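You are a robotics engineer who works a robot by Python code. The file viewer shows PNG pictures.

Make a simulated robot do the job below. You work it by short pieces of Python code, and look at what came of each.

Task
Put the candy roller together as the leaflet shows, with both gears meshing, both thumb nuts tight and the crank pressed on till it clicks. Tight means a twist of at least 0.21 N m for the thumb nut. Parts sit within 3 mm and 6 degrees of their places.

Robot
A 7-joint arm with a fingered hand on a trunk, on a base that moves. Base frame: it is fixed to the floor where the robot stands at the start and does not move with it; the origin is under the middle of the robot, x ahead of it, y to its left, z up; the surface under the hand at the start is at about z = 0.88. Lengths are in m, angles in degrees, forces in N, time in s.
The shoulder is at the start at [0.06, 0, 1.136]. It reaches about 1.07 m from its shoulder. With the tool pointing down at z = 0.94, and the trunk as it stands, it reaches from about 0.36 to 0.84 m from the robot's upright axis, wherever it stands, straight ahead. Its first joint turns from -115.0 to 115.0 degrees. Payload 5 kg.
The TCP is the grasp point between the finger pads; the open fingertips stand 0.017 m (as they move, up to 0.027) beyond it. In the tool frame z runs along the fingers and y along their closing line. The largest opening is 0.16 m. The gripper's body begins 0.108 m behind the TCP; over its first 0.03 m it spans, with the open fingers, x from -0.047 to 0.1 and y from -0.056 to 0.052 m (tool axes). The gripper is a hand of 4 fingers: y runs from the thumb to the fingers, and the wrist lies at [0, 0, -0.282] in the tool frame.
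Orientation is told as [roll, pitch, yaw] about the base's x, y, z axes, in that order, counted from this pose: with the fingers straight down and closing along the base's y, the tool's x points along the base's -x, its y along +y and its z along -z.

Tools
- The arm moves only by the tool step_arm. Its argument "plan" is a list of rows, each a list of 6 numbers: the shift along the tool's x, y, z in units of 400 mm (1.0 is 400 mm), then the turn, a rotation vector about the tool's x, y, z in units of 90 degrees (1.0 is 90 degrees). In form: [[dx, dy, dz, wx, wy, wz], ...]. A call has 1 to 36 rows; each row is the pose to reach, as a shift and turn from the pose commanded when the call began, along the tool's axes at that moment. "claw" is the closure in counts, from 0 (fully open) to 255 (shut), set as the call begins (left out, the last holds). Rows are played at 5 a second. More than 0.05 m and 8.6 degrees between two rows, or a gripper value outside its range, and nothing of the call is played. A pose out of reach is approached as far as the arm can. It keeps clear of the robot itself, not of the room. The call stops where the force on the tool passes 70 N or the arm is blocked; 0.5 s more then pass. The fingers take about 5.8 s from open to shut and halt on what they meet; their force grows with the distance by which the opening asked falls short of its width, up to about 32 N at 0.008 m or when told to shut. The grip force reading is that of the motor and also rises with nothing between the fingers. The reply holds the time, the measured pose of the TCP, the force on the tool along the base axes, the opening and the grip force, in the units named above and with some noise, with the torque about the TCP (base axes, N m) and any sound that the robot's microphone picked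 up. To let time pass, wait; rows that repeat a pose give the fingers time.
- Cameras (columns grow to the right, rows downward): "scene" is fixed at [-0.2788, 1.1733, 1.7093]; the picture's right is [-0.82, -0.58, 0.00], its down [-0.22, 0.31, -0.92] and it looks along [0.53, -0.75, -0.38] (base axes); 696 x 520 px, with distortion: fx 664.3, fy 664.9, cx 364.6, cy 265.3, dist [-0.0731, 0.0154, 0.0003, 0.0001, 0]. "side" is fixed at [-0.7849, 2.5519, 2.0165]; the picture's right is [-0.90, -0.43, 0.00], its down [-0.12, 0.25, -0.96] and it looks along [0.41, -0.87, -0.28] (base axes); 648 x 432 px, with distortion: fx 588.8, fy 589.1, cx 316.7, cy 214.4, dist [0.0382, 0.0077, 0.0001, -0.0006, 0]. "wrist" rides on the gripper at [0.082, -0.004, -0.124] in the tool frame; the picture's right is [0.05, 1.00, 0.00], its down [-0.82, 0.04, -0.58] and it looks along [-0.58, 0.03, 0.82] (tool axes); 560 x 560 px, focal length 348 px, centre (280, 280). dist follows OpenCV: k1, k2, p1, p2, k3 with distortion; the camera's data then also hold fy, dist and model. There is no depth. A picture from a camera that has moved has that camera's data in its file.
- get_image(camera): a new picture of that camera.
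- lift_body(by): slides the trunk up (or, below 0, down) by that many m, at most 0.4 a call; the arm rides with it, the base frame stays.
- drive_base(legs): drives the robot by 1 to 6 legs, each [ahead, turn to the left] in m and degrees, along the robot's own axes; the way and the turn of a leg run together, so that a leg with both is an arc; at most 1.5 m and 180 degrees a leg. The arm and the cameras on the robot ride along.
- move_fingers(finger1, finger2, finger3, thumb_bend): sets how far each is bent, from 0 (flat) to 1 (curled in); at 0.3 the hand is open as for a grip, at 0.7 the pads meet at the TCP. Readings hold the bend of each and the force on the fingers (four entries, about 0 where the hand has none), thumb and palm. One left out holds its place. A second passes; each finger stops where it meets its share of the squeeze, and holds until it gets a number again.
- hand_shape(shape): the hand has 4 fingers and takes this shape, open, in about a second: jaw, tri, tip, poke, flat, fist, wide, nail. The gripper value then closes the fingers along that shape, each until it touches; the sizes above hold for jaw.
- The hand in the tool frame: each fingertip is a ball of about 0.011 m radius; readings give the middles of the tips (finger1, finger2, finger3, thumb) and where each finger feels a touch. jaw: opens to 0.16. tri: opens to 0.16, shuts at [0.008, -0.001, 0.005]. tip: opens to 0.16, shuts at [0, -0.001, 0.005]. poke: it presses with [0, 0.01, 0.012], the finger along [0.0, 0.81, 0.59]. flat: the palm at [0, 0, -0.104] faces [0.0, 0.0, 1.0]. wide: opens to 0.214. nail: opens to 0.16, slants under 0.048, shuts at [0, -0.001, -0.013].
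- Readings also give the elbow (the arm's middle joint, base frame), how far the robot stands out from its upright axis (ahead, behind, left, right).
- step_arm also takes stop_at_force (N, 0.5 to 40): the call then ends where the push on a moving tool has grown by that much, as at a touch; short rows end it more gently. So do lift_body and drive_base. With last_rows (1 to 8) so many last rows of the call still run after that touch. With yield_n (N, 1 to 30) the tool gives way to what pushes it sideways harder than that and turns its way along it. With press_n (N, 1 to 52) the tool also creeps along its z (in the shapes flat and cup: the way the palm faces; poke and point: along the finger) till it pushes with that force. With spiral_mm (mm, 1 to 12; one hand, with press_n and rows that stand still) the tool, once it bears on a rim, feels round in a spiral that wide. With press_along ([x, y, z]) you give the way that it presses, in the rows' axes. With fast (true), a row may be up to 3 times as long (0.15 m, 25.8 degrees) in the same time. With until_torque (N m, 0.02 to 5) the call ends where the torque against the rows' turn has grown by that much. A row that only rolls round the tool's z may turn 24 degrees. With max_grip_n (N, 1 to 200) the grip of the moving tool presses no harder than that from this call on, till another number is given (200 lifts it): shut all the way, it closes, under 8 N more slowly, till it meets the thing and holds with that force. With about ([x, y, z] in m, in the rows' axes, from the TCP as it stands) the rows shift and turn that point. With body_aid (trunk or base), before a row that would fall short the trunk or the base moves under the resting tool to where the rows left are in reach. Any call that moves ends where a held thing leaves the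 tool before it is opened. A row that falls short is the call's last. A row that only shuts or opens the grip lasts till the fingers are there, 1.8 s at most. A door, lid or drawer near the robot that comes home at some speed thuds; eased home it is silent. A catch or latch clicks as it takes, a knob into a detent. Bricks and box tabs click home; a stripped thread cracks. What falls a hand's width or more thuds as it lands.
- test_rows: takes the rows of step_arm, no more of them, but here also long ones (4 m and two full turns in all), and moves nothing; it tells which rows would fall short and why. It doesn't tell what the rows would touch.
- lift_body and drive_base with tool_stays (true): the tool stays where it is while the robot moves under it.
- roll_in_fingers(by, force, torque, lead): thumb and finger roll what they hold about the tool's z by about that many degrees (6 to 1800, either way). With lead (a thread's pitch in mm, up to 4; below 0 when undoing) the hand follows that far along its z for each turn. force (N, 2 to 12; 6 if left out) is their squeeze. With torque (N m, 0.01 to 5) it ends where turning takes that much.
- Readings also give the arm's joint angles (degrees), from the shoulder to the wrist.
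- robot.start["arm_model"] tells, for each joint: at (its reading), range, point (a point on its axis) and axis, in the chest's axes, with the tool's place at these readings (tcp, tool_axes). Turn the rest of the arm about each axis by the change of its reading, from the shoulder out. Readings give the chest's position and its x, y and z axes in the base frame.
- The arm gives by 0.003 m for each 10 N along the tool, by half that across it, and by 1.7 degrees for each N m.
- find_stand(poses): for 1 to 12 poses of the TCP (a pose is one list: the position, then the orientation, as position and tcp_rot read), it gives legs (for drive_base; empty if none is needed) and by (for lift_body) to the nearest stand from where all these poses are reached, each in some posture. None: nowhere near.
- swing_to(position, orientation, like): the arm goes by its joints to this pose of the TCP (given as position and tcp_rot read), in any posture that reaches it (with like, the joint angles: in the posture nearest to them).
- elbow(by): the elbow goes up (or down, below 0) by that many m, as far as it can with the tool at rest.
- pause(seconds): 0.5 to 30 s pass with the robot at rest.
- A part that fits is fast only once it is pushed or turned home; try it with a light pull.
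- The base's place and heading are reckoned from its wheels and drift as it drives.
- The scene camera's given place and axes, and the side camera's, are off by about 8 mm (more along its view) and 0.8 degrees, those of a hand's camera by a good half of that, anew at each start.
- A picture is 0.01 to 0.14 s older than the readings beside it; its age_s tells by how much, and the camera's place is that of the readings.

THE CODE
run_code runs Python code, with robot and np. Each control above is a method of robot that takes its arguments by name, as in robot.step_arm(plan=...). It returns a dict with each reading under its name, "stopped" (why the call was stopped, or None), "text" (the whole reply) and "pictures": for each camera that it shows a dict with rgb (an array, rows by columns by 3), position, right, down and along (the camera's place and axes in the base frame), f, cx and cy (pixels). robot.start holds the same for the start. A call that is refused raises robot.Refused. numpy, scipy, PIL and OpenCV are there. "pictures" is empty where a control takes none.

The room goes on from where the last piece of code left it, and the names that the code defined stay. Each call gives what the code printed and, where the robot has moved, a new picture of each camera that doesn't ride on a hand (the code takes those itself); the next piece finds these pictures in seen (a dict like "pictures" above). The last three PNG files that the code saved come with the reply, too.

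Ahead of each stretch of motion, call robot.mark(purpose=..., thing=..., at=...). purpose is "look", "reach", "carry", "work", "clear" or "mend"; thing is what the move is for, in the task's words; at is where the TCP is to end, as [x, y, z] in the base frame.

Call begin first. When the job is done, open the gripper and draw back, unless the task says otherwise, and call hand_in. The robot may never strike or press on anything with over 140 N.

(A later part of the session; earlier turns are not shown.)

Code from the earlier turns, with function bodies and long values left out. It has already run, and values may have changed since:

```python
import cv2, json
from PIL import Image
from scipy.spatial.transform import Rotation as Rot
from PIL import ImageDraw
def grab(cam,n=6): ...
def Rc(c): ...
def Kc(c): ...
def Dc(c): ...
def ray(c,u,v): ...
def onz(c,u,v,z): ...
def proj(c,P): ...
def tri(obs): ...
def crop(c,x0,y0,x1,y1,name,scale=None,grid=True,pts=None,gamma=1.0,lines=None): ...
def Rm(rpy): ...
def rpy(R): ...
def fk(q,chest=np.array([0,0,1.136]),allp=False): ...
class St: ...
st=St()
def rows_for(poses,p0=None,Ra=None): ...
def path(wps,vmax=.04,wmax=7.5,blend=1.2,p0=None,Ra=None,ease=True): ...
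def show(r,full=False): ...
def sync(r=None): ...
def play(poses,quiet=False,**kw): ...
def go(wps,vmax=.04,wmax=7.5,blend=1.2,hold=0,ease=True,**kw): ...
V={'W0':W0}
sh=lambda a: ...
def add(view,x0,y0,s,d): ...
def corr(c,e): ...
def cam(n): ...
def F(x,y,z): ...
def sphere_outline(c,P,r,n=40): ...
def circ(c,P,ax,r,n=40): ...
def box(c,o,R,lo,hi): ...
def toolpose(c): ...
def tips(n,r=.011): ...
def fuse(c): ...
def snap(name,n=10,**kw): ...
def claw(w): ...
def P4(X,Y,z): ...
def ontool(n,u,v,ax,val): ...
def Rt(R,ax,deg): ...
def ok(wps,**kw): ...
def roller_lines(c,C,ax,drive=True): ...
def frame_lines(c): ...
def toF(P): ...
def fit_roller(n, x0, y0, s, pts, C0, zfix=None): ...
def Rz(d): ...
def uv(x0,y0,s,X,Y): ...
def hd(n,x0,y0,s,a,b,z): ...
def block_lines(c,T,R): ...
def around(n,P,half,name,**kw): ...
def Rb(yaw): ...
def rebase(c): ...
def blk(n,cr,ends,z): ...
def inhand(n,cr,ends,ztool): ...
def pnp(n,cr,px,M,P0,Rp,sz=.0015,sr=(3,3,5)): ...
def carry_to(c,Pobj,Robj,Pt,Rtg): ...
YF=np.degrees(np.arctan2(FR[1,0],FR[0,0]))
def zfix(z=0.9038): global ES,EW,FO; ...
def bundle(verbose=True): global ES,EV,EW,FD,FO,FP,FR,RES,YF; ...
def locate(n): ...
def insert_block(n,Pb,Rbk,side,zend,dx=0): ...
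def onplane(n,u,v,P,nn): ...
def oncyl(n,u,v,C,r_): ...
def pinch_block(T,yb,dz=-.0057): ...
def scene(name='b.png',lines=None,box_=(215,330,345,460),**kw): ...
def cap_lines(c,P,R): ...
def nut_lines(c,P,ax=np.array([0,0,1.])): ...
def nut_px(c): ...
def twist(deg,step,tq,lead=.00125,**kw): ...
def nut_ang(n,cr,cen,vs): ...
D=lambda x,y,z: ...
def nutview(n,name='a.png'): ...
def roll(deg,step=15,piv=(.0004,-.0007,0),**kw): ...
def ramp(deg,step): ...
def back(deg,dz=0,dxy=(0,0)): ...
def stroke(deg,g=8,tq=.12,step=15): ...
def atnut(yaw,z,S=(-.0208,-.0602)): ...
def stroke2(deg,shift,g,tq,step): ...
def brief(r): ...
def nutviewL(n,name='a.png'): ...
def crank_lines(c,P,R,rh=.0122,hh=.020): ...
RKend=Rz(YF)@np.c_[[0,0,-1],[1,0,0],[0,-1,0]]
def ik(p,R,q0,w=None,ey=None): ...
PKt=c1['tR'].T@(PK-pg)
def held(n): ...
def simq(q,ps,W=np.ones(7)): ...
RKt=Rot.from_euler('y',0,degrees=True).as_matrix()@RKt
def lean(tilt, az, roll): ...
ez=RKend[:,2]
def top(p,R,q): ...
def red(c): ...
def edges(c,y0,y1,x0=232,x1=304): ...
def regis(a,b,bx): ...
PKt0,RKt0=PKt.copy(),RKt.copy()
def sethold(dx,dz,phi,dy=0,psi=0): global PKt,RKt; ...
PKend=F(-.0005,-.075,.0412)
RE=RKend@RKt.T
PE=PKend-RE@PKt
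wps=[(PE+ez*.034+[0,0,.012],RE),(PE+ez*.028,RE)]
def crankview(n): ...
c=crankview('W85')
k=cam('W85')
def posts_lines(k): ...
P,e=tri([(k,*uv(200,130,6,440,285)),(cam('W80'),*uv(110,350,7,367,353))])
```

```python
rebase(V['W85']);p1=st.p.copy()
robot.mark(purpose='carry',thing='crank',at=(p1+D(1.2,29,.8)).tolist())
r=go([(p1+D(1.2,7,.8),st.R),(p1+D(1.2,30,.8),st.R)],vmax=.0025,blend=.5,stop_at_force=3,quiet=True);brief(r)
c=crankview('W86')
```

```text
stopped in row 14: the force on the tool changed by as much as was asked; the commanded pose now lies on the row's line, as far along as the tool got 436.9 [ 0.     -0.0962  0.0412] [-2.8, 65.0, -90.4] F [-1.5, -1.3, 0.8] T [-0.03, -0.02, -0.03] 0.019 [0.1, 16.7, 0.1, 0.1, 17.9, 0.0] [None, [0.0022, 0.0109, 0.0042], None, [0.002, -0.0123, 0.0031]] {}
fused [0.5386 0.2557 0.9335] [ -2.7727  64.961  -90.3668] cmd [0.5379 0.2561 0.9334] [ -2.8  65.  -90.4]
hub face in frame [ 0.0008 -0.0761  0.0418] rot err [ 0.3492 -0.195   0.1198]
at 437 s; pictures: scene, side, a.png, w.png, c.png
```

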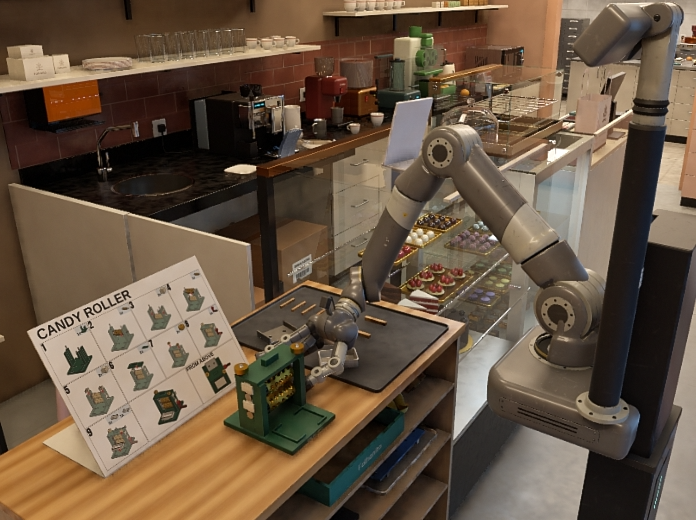

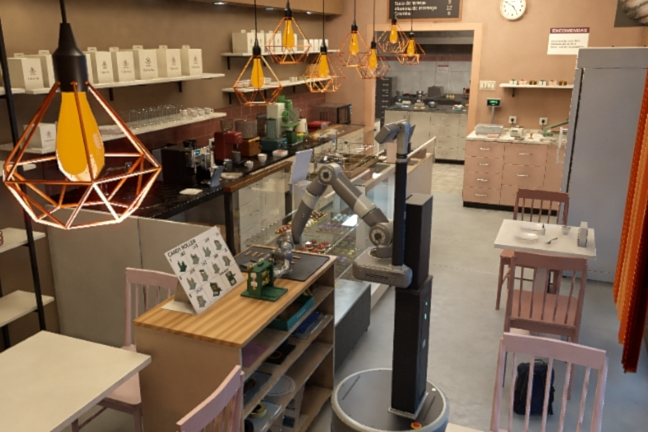

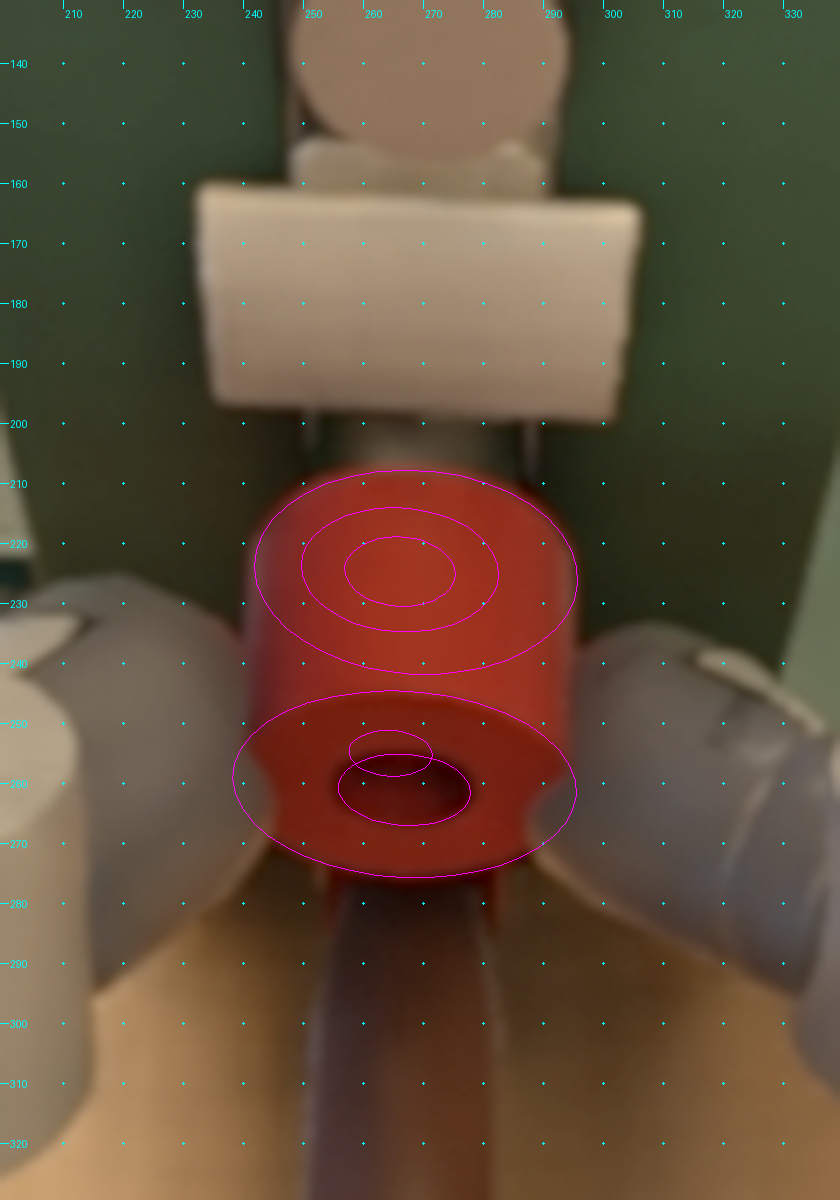

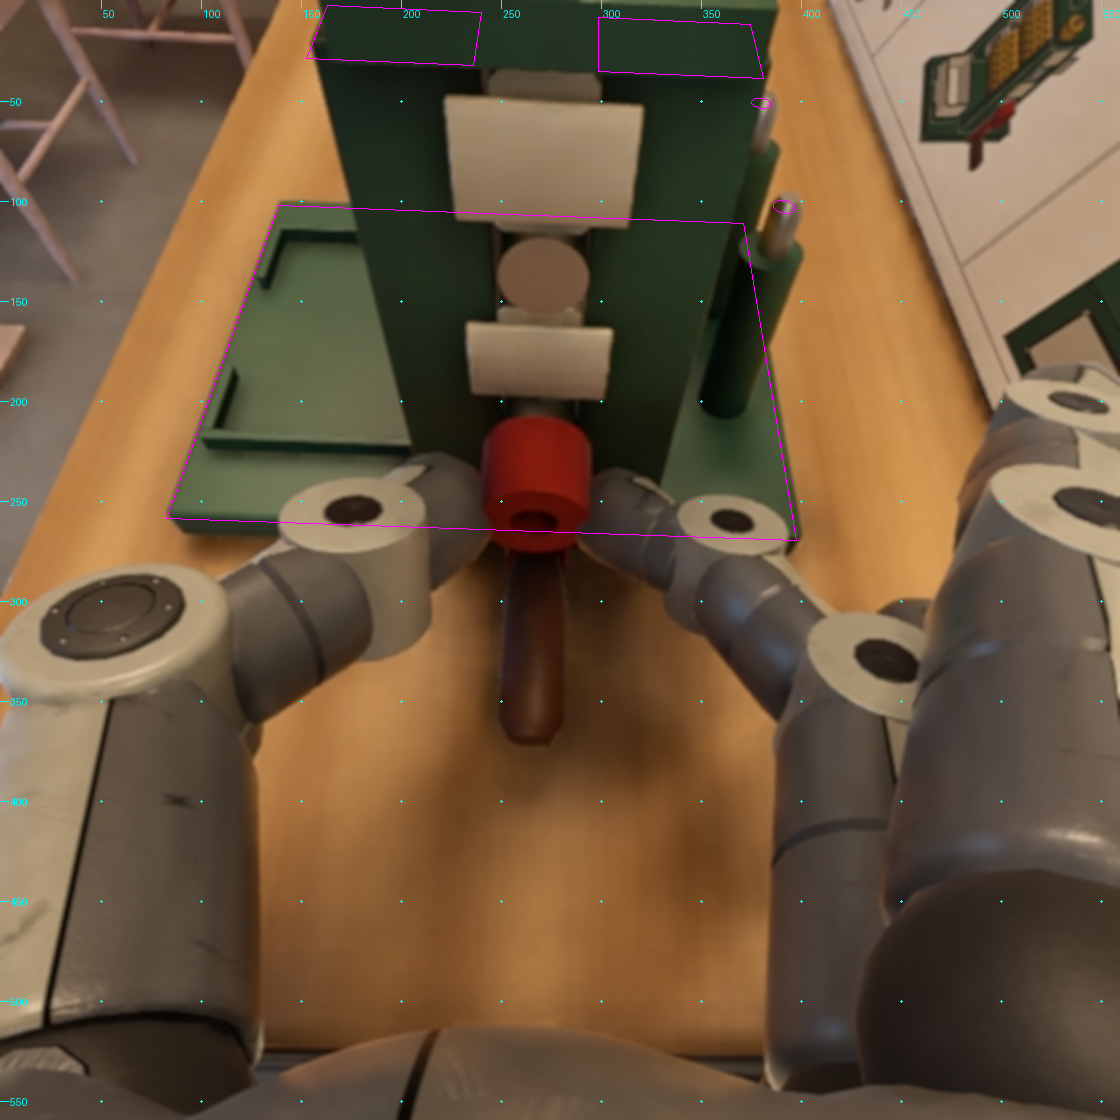

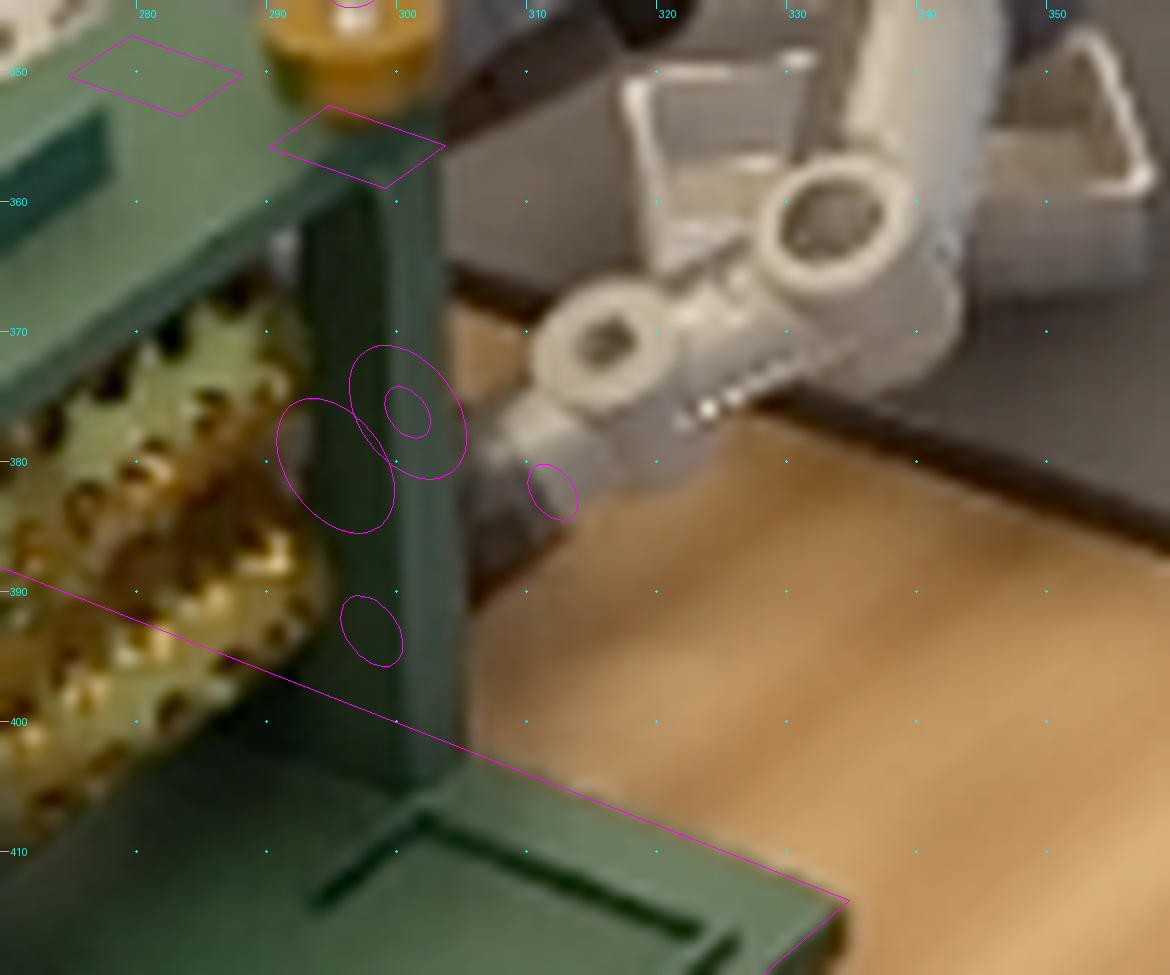

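```python
robot.mark(purpose='work',thing='crank',at=(st.p+D(0,3,0)).tolist())
al=(V['W86']['tR'].T@(-ez)).tolist()
r=robot.step_arm(plan=[[0]*6]*6,press_n=14,press_along=al,max_grip_n=24);sync(r);print(r['text'])
c=crankview('W87')
```

```text
time_s: 438.2
position: [0.5377, 0.2587, 0.9327]
tcp_rot: [-2.8, 64.9, -90.3]
ft_force: [-2.0, -12.5, -0.3]
mean force: [-1.26, -9.32, -0.15]
ft_torque: [0.02, -0.04, 0.05]
grip_width: 0.0196
finger_force: 24.3
shape: tip
bend: [0.18, 0.67, 0.27, 0.65]
finger forces: [0.0, 21.9, 0.0, 0.1, 24.5, 0.1]
fingertips: [[0.0298, 0.103, 0.0023], [-0.0001, 0.0184, 0.0054], [-0.0302, 0.0947, 0.004], [0.0002, -0.0211, 0.0026]]
touch: [-, [0.0022, 0.0116, 0.0047], -, [0.0038, -0.0117, 0.0027]]
joint angles: [6.1, 43.4, 8.1, 112.7, 52.7, 74.8, -82.0]
elbow: [0.3529, -0.0248, 1.3947]
joints allow a turn about the tool's z of: [300.0, -190.0]
trunk travel left (down, up): [-0.748, 0.242]
robot x, y, heading: [-0.0013, -0.001, -0.3]
stands out: [0.655, 0.302, 0.345, 0.345]
chest position: [0.0005, -0.0009, 1.1395]
chest axes: [[1.0, -0.0004, 0.0], [0.0004, 1.0, 0.001], [0.0, -0.001, 1.0]]
heard: snap
fused [0.538  0.2598 0.9332] [ -2.8157  64.8401 -90.3455] cmd [0.5377 0.2587 0.9327] [ -2.8  64.9 -90.3]
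hub face in frame [ 0.0003 -0.0719  0.0415] rot err [ 0.2888 -0.3149  0.0962]
at 438 s; pictures: scene, side, a.png, w.png, c.png
```

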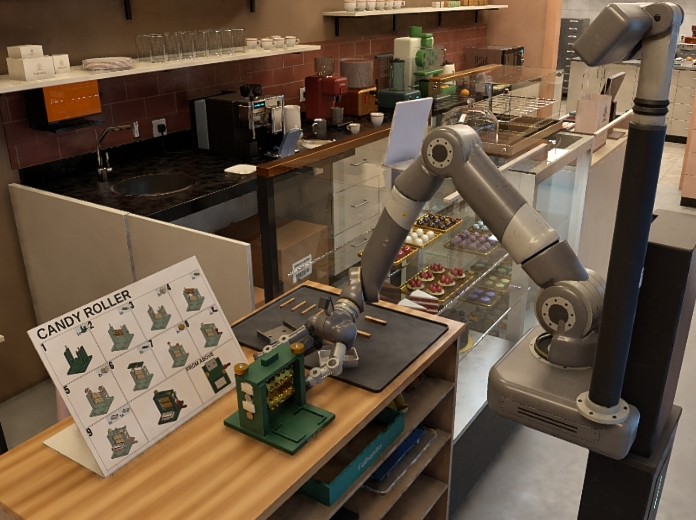

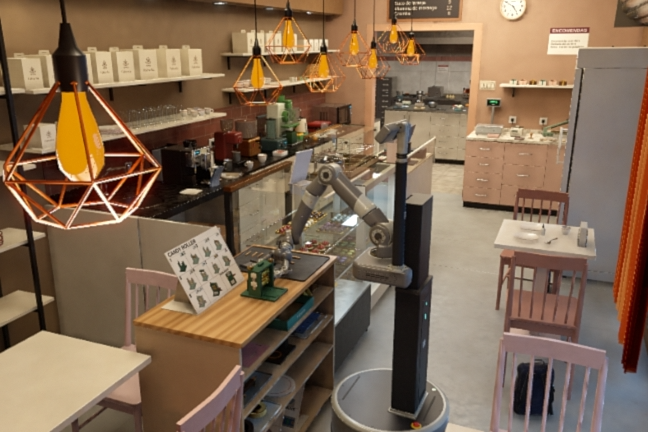

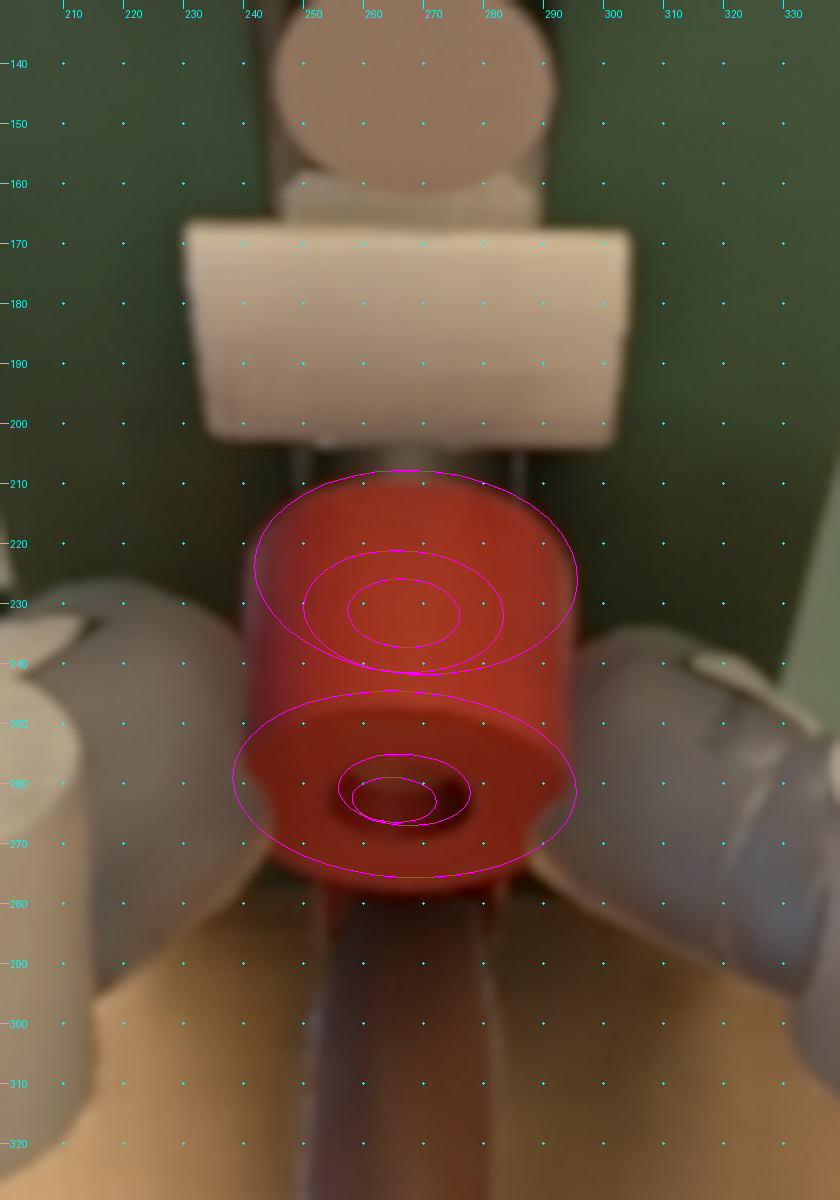

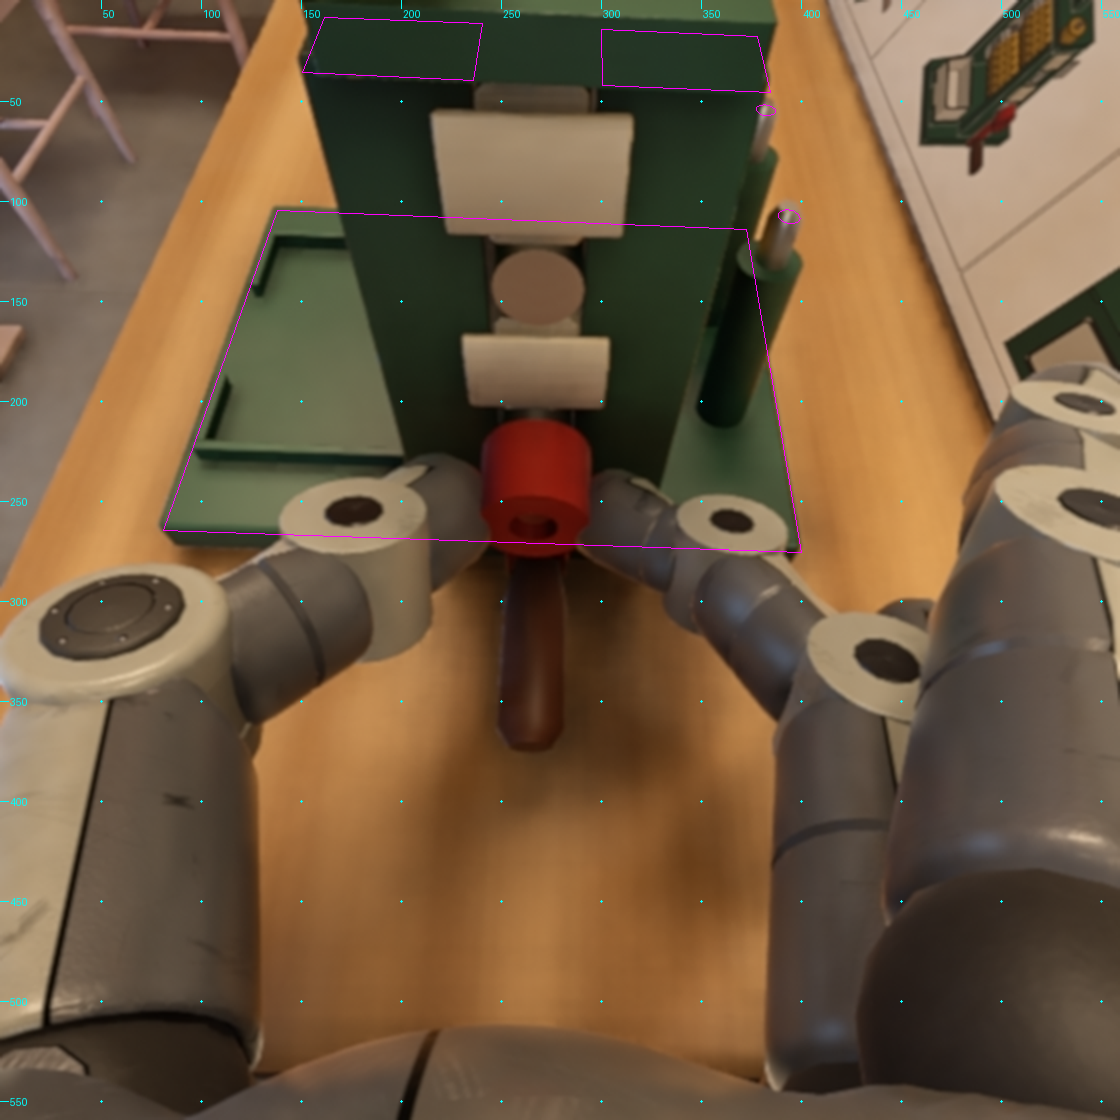

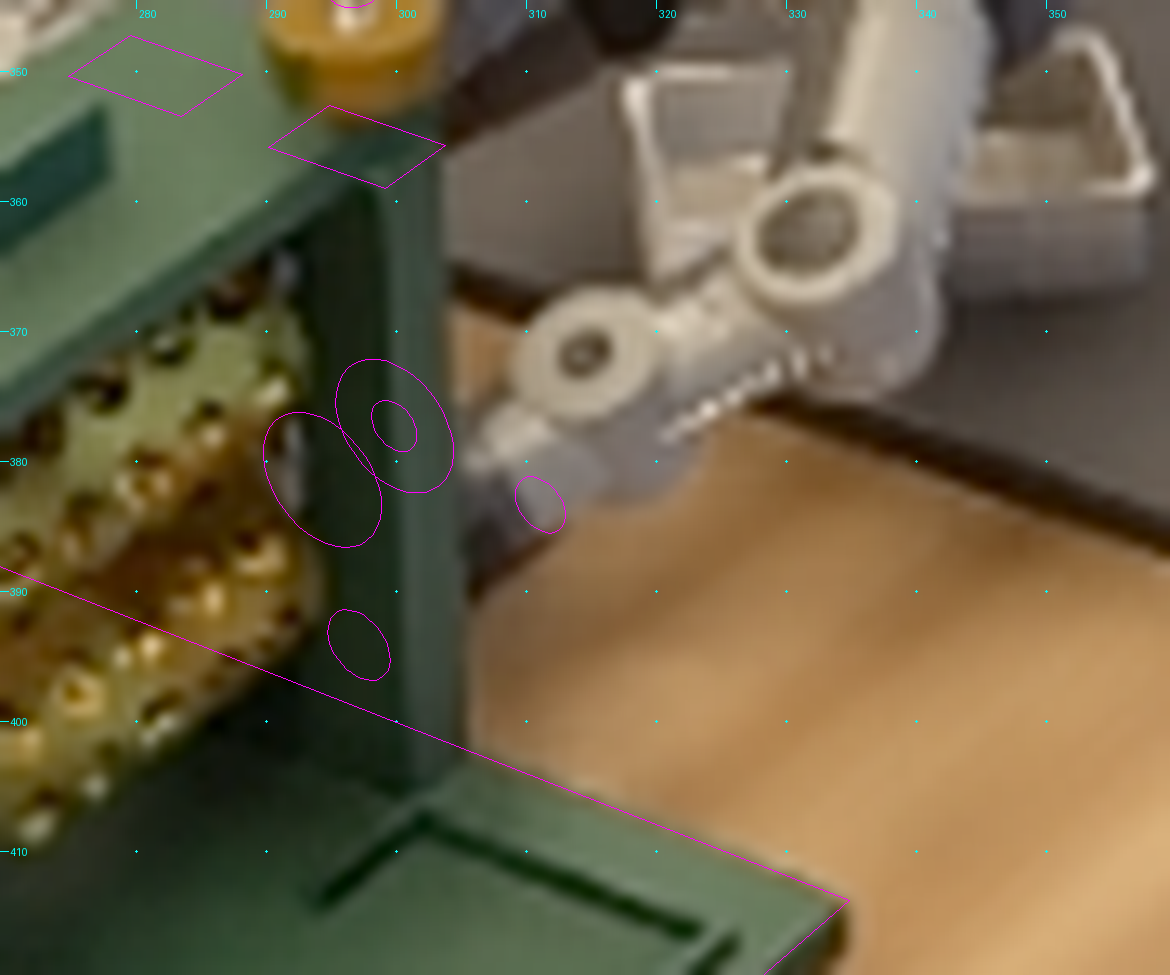

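```python
rebase(V['W87']);p1=st.p.copy()
robot.mark(purpose='work',thing='crank',at=(p1+D(0,-3,0)).tolist())
r=play([(p1+D(0,-d,0),st.R) for d in(1.5,3,4.5,5.5,6.3,7)],quiet=True);brief(r)
c=crankview('W88')
```

```text
None 439.6 [ 0.0011 -0.0927  0.04  ] [-2.8, 64.9, -90.2] F [0.1, -2.1, -2.6] T [-0.02, -0.01, 0.01] 0.0195 [0.1, 22.2, 0.1, 0.0, 22.0, 0.0] [None, [0.0017, 0.0115, 0.0036], None, [0.0033, -0.0121, 0.0009]] {}
fused [0.5384 0.2587 0.9326] [ -2.7552  64.8742 -90.2338] cmd [0.5383 0.2528 0.9332] [ -2.8157  64.8401 -90.3455]
hub face in frame [ 0.0007 -0.073   0.0409] rot err [ 0.232  -0.282   0.1235]
at 440 s; pictures: scene, side, a.png, w.png, c.png
```

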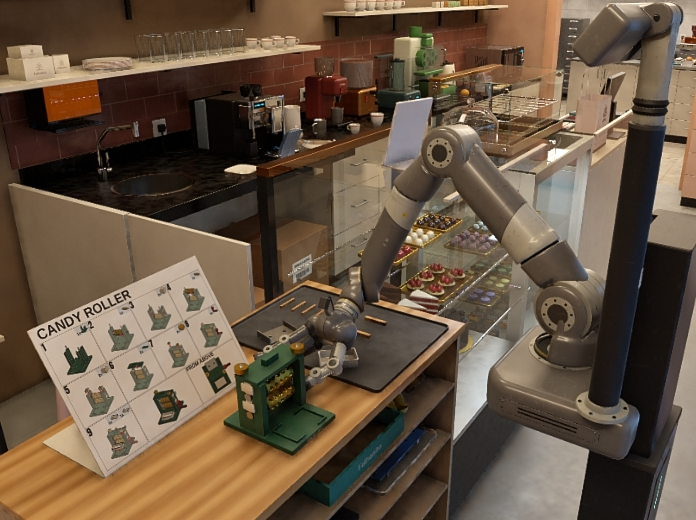

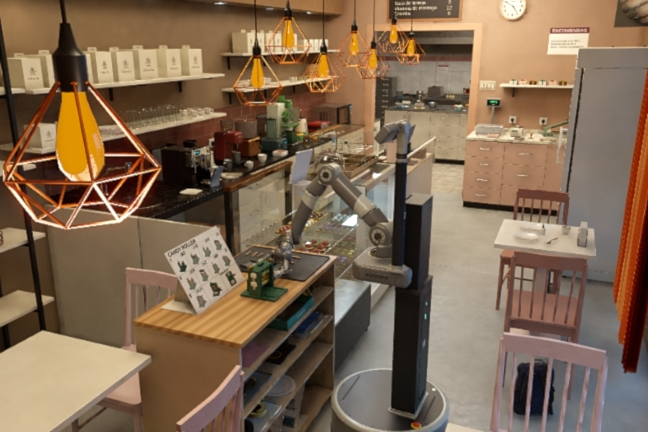

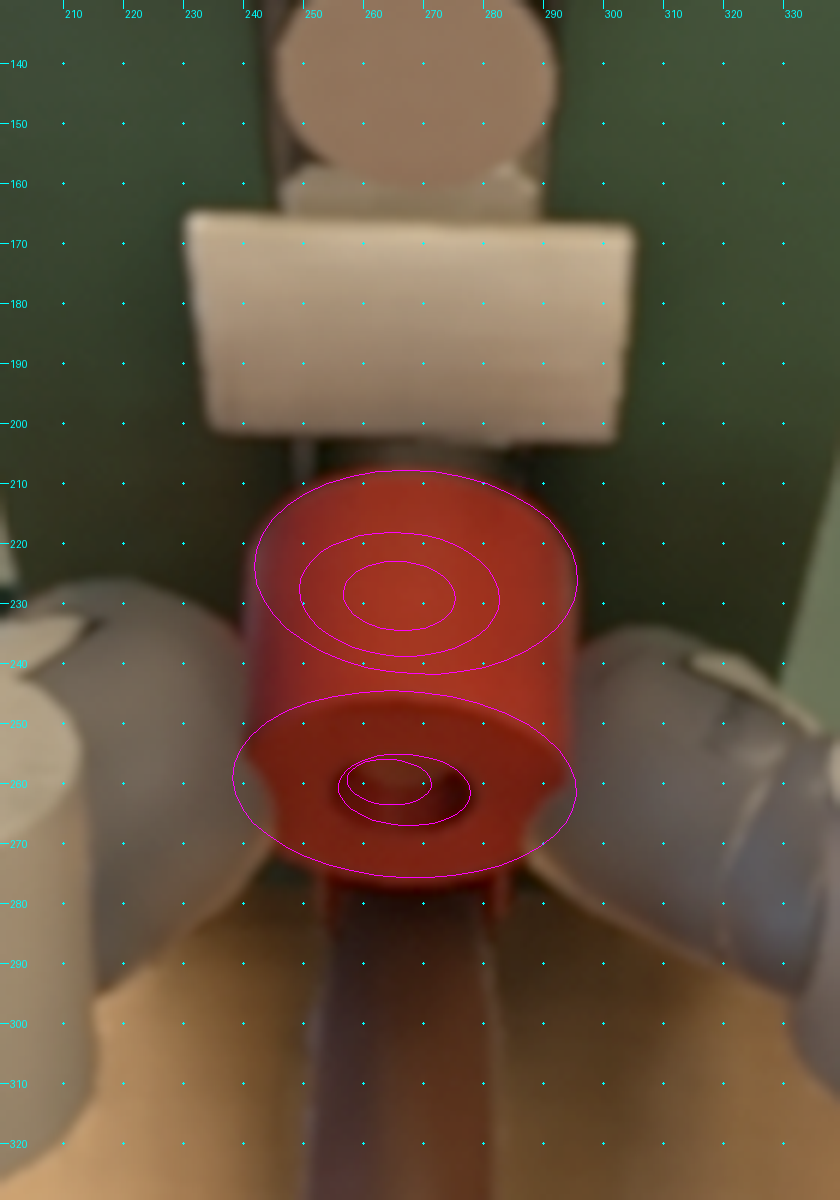

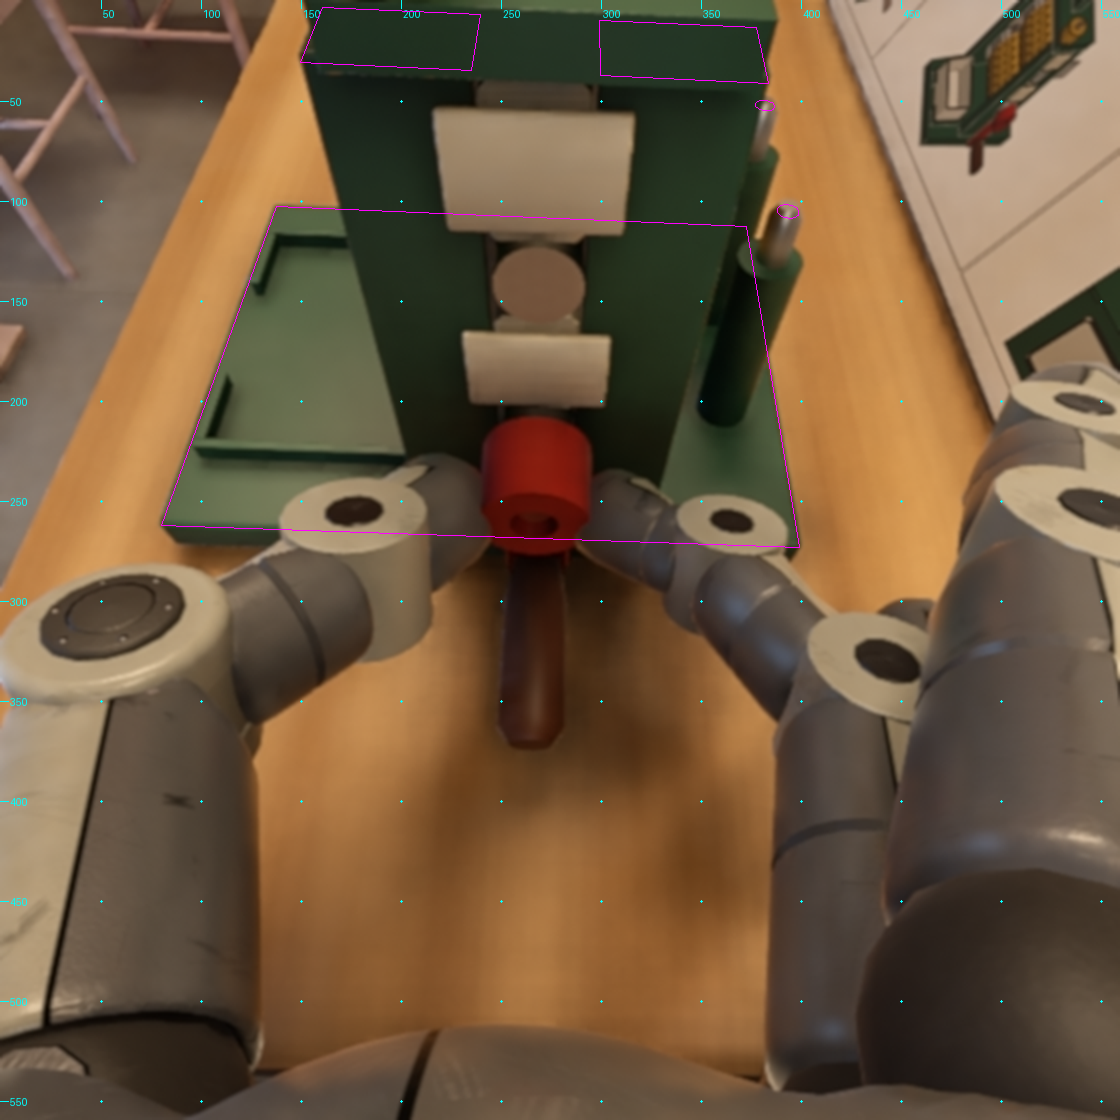

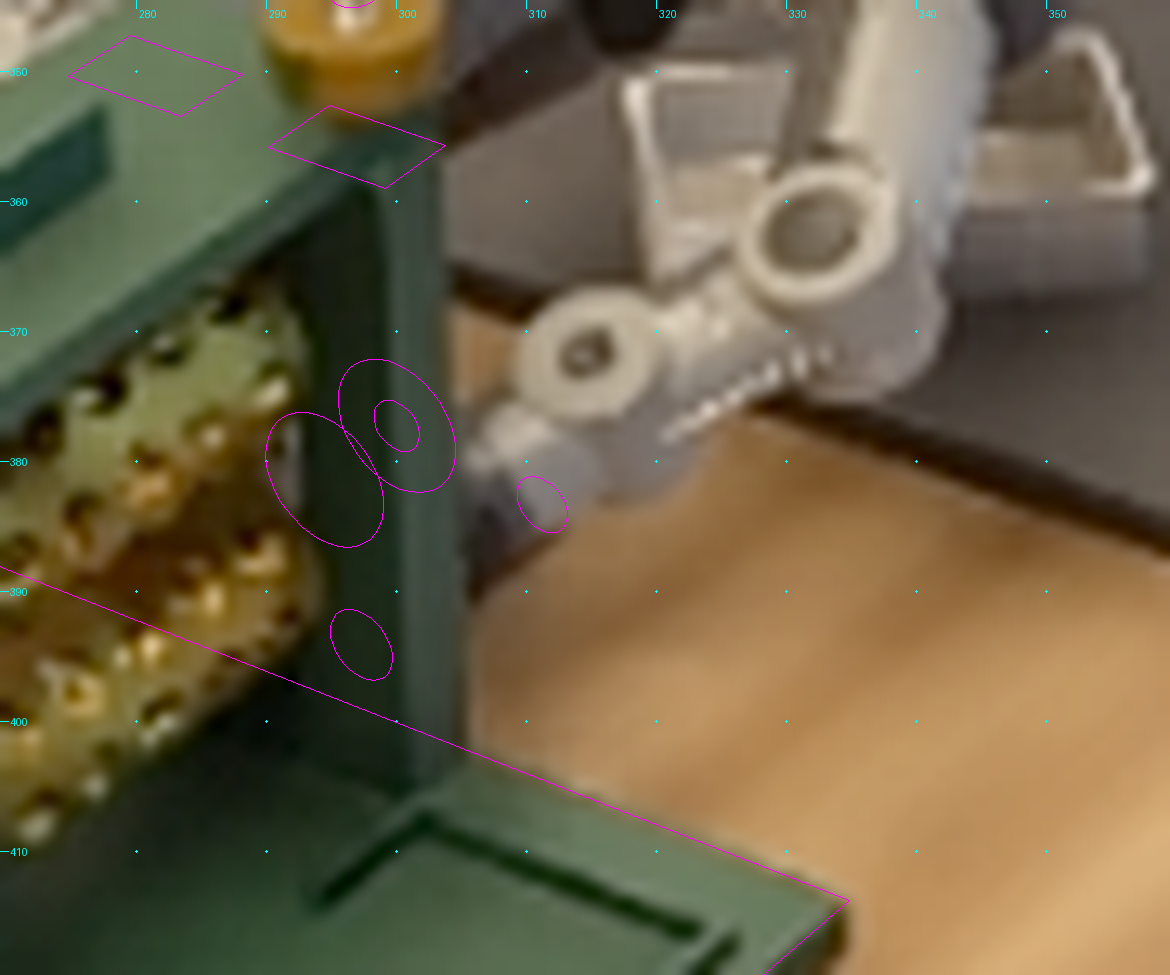

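```python
p1=st.p.copy()
r=play([(p1+D(0,-d,-.25*d),st.R) for d in(1.2,2.5,3.8,4.8,5.5)],quiet=True);brief(r)
c=crankview('W89')
```

```text
None 440.7 [ 0.0006 -0.093   0.0407] [-2.8, 65.0, -90.4] F [0.8, 5.7, 2.2] T [0.0, -0.01, -0.04] 0.0195 [0.1, 19.8, 0.1, 0.0, 18.9, 0.0] [None, [0.0023, 0.011, 0.0039], None, [0.0032, -0.0124, 0.0018]] {}
fused [0.5386 0.2588 0.9327] [ -2.7757  65.0821 -90.2811] cmd [0.5383 0.2593 0.9329] [ -2.8  65.  -90.4]
hub face in frame [ 0.0009 -0.0729  0.0411] rot err [ 0.2609 -0.0739  0.1242]
at 441 s; pictures: scene, side, a.png, w.png, c.png
```

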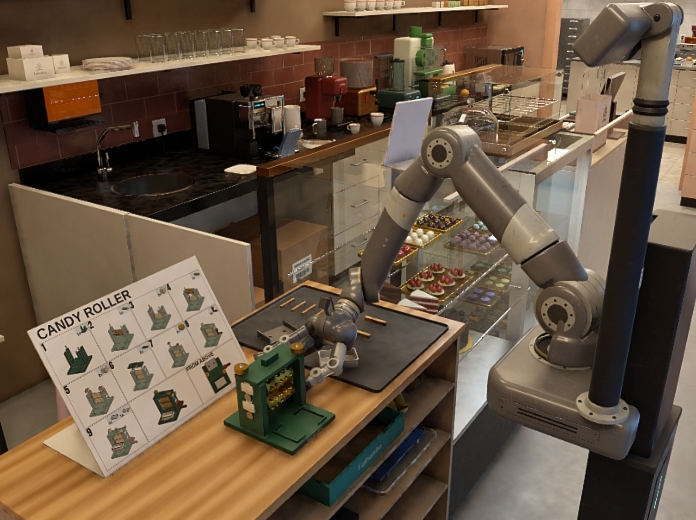

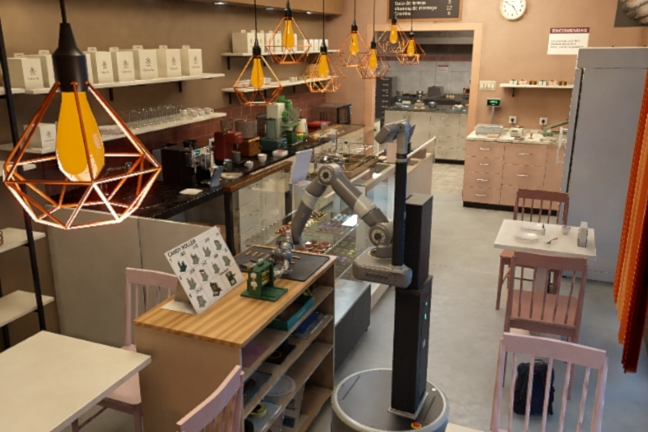

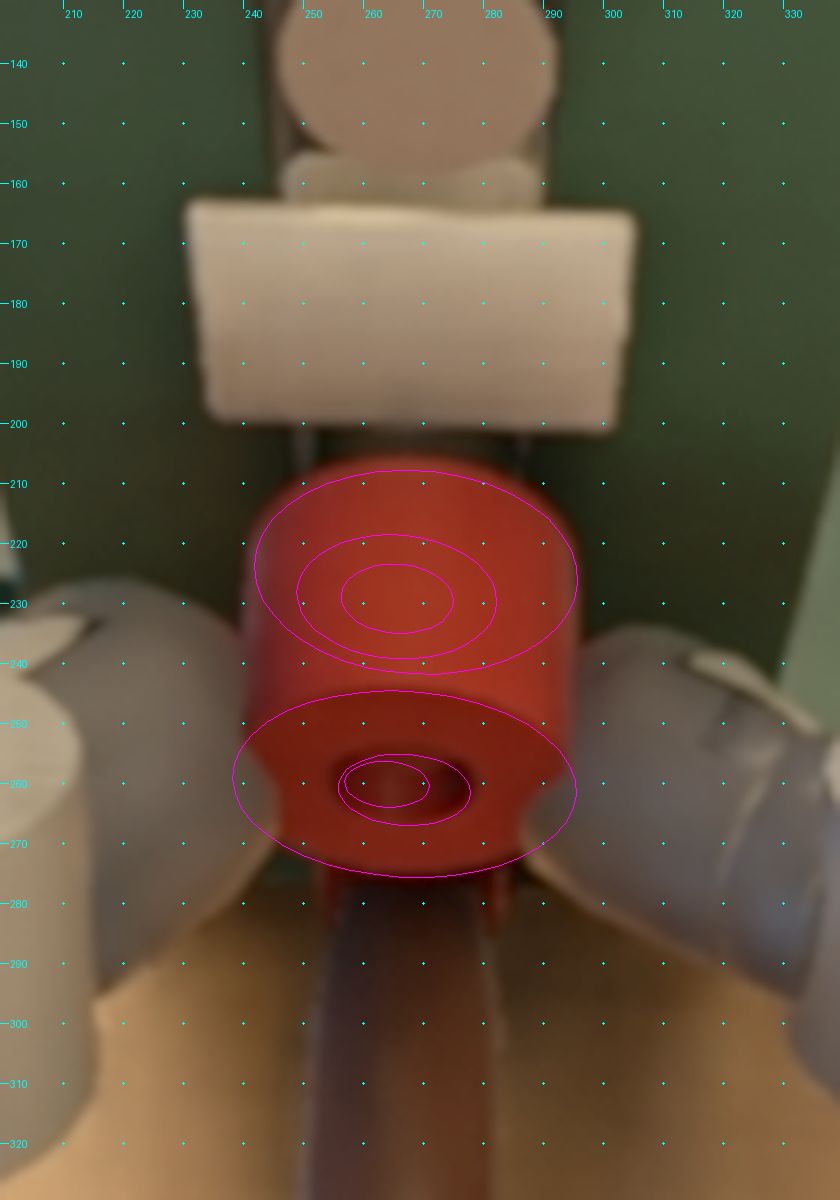

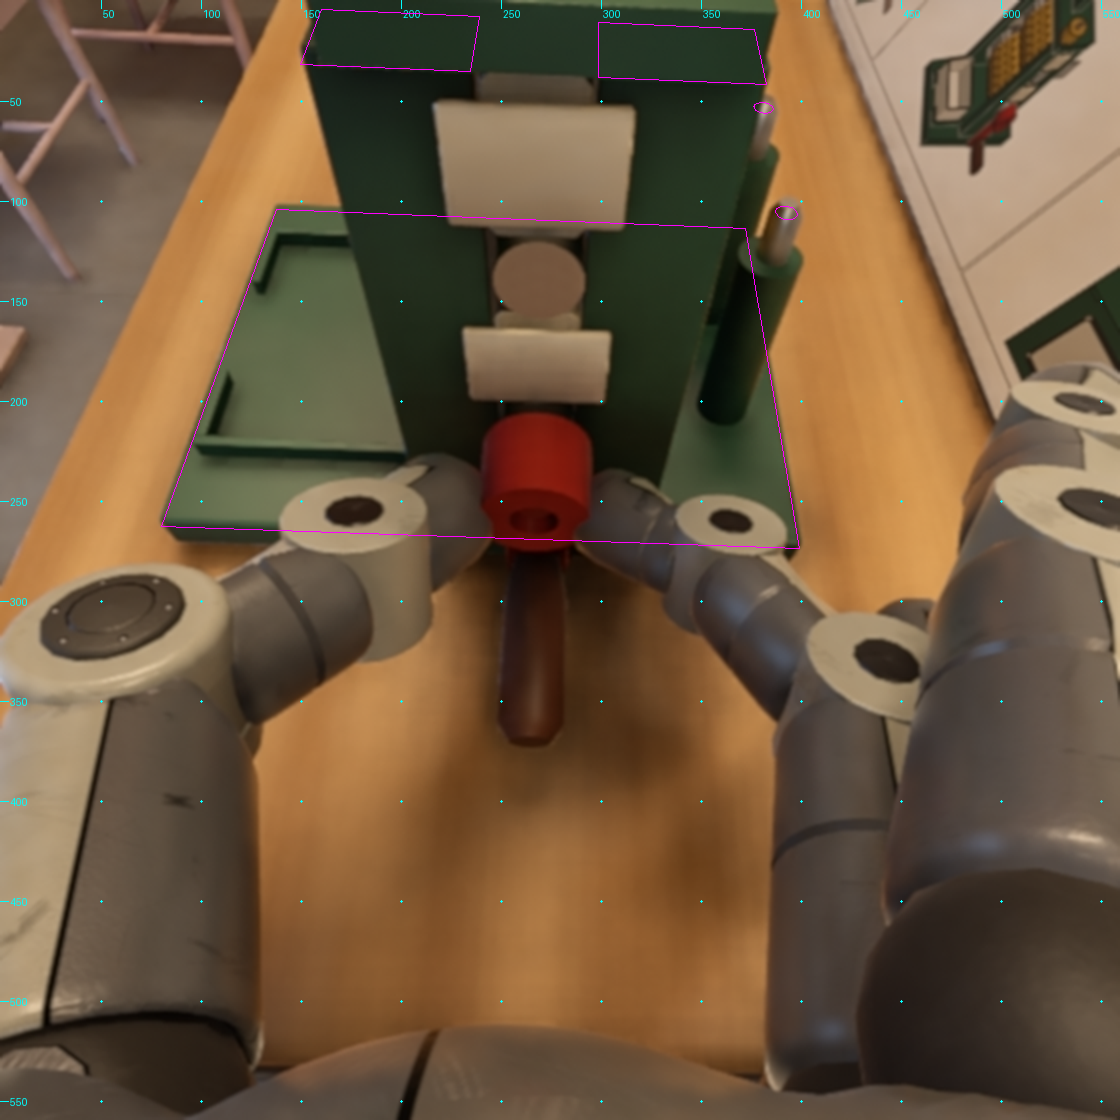

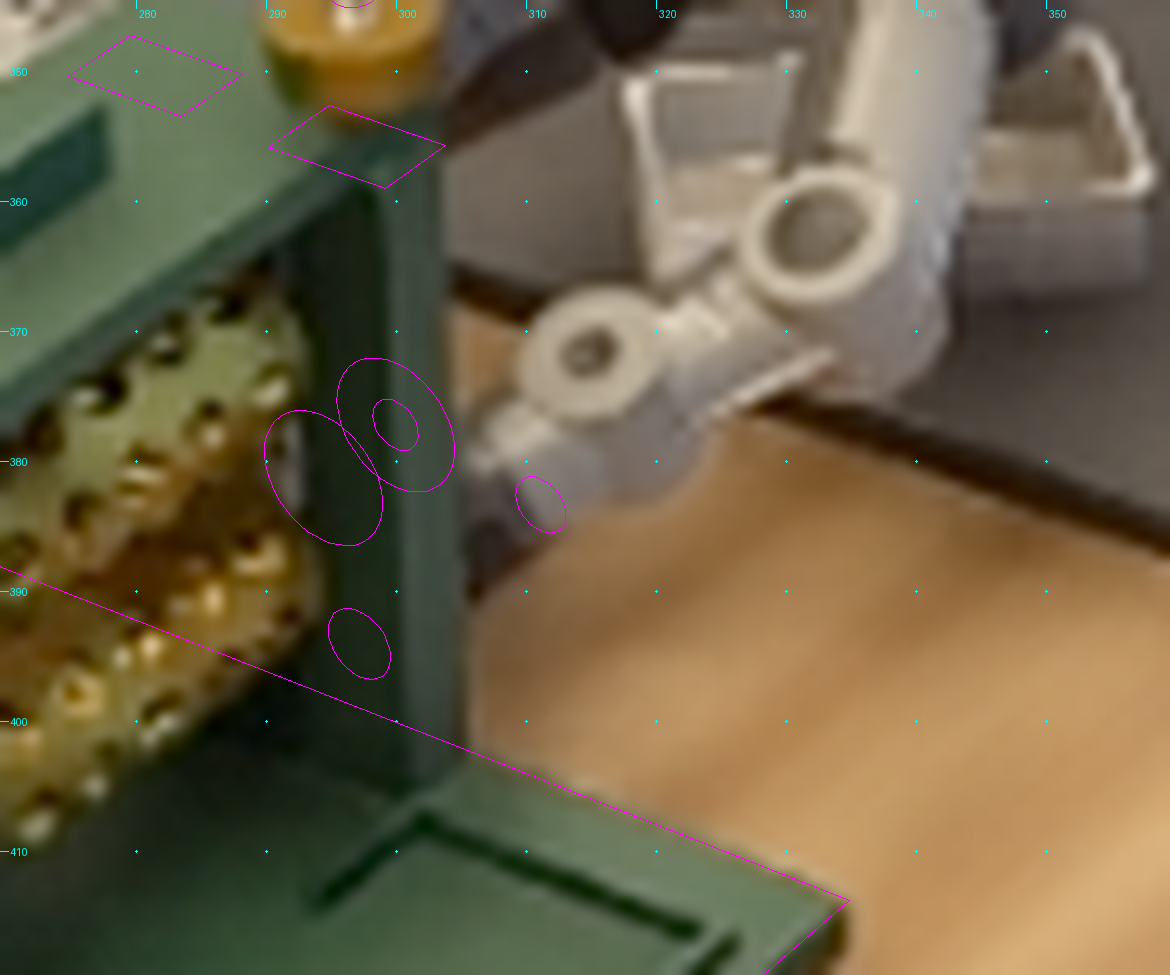

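```python
TD=dict(l=.0445,w=.0275,h=.022)
def tray_lines(c,P,R): return box(c,P,R,(-TD['w'],-TD['l'],0),(TD['w'],TD['l'],TD['h']))
PT=np.array([.5587,.1013,.8828]);RT=Rz(-44.4)
def multi(names,P,size,fn,name,cols=3,px=400,gamma=.8):
    ims=[];info={}
    for n in names:
        k=cam(n);u,v=proj(k,P)[0];h=min(270,int(348*size/((P-k['position'])@k['along']))+3)
        x0,y0=int(np.clip(u-h,0,560-2*h)),int(np.clip(v-h,0,560-2*h));s=px/2/h
        a=Image.fromarray((255*(V[n]['rgb'][y0:y0+2*h,x0:x0+2*h]/255)**gamma).astype(np.uint8)).resize((px,px),Image.LANCZOS);d=ImageDraw.Draw(a)
        for L in fn(k): d.line([((U-x0+.5)*s,(W-y0+.5)*s) for U,W in L],fill=(255,0,255))
        d.text((5,5),n,fill=(0,255,255));i=len(ims);info[n]=(x0-(i%cols)*px/s,y0-(i//cols)*px/s,s);ims.append(np.array(a))
    while len(ims)%cols: ims.append(ims[0]*0)
    Image.fromarray(np.vstack([np.hstack(ims[i:i+cols]) for i in range(0,len(ims),cols)])).save(name);return info
it=multi(['W79','W65','W84','W77'],PT+[0,0,.012],.058,lambda k:tray_lines(k,PT,RT),'a.png',2,600)
def seat_lines(k,z=.005): return [proj(k,[F(x,y,z) for x,y in[(-.0958,-.046),(-.0371,-.046),(-.0371,.046),(-.0958,.046),(-.0958,-.046)]])]
ig=multi(['W1','W69','W58','W85'],F(-.0665,0,0),.06,lambda k:seat_lines(k)+frame_lines(k),'b.png',2,600,.6)
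PFd=(FP['feed1']+FP['feed2'])/2
ifd=multi(['W3','W19','W20','W31','W58','W60'],PFd,.058,lambda k:[],'c.png',3,420)
```

```text
at 441 s; pictures: a.png, b.png, c.png
```

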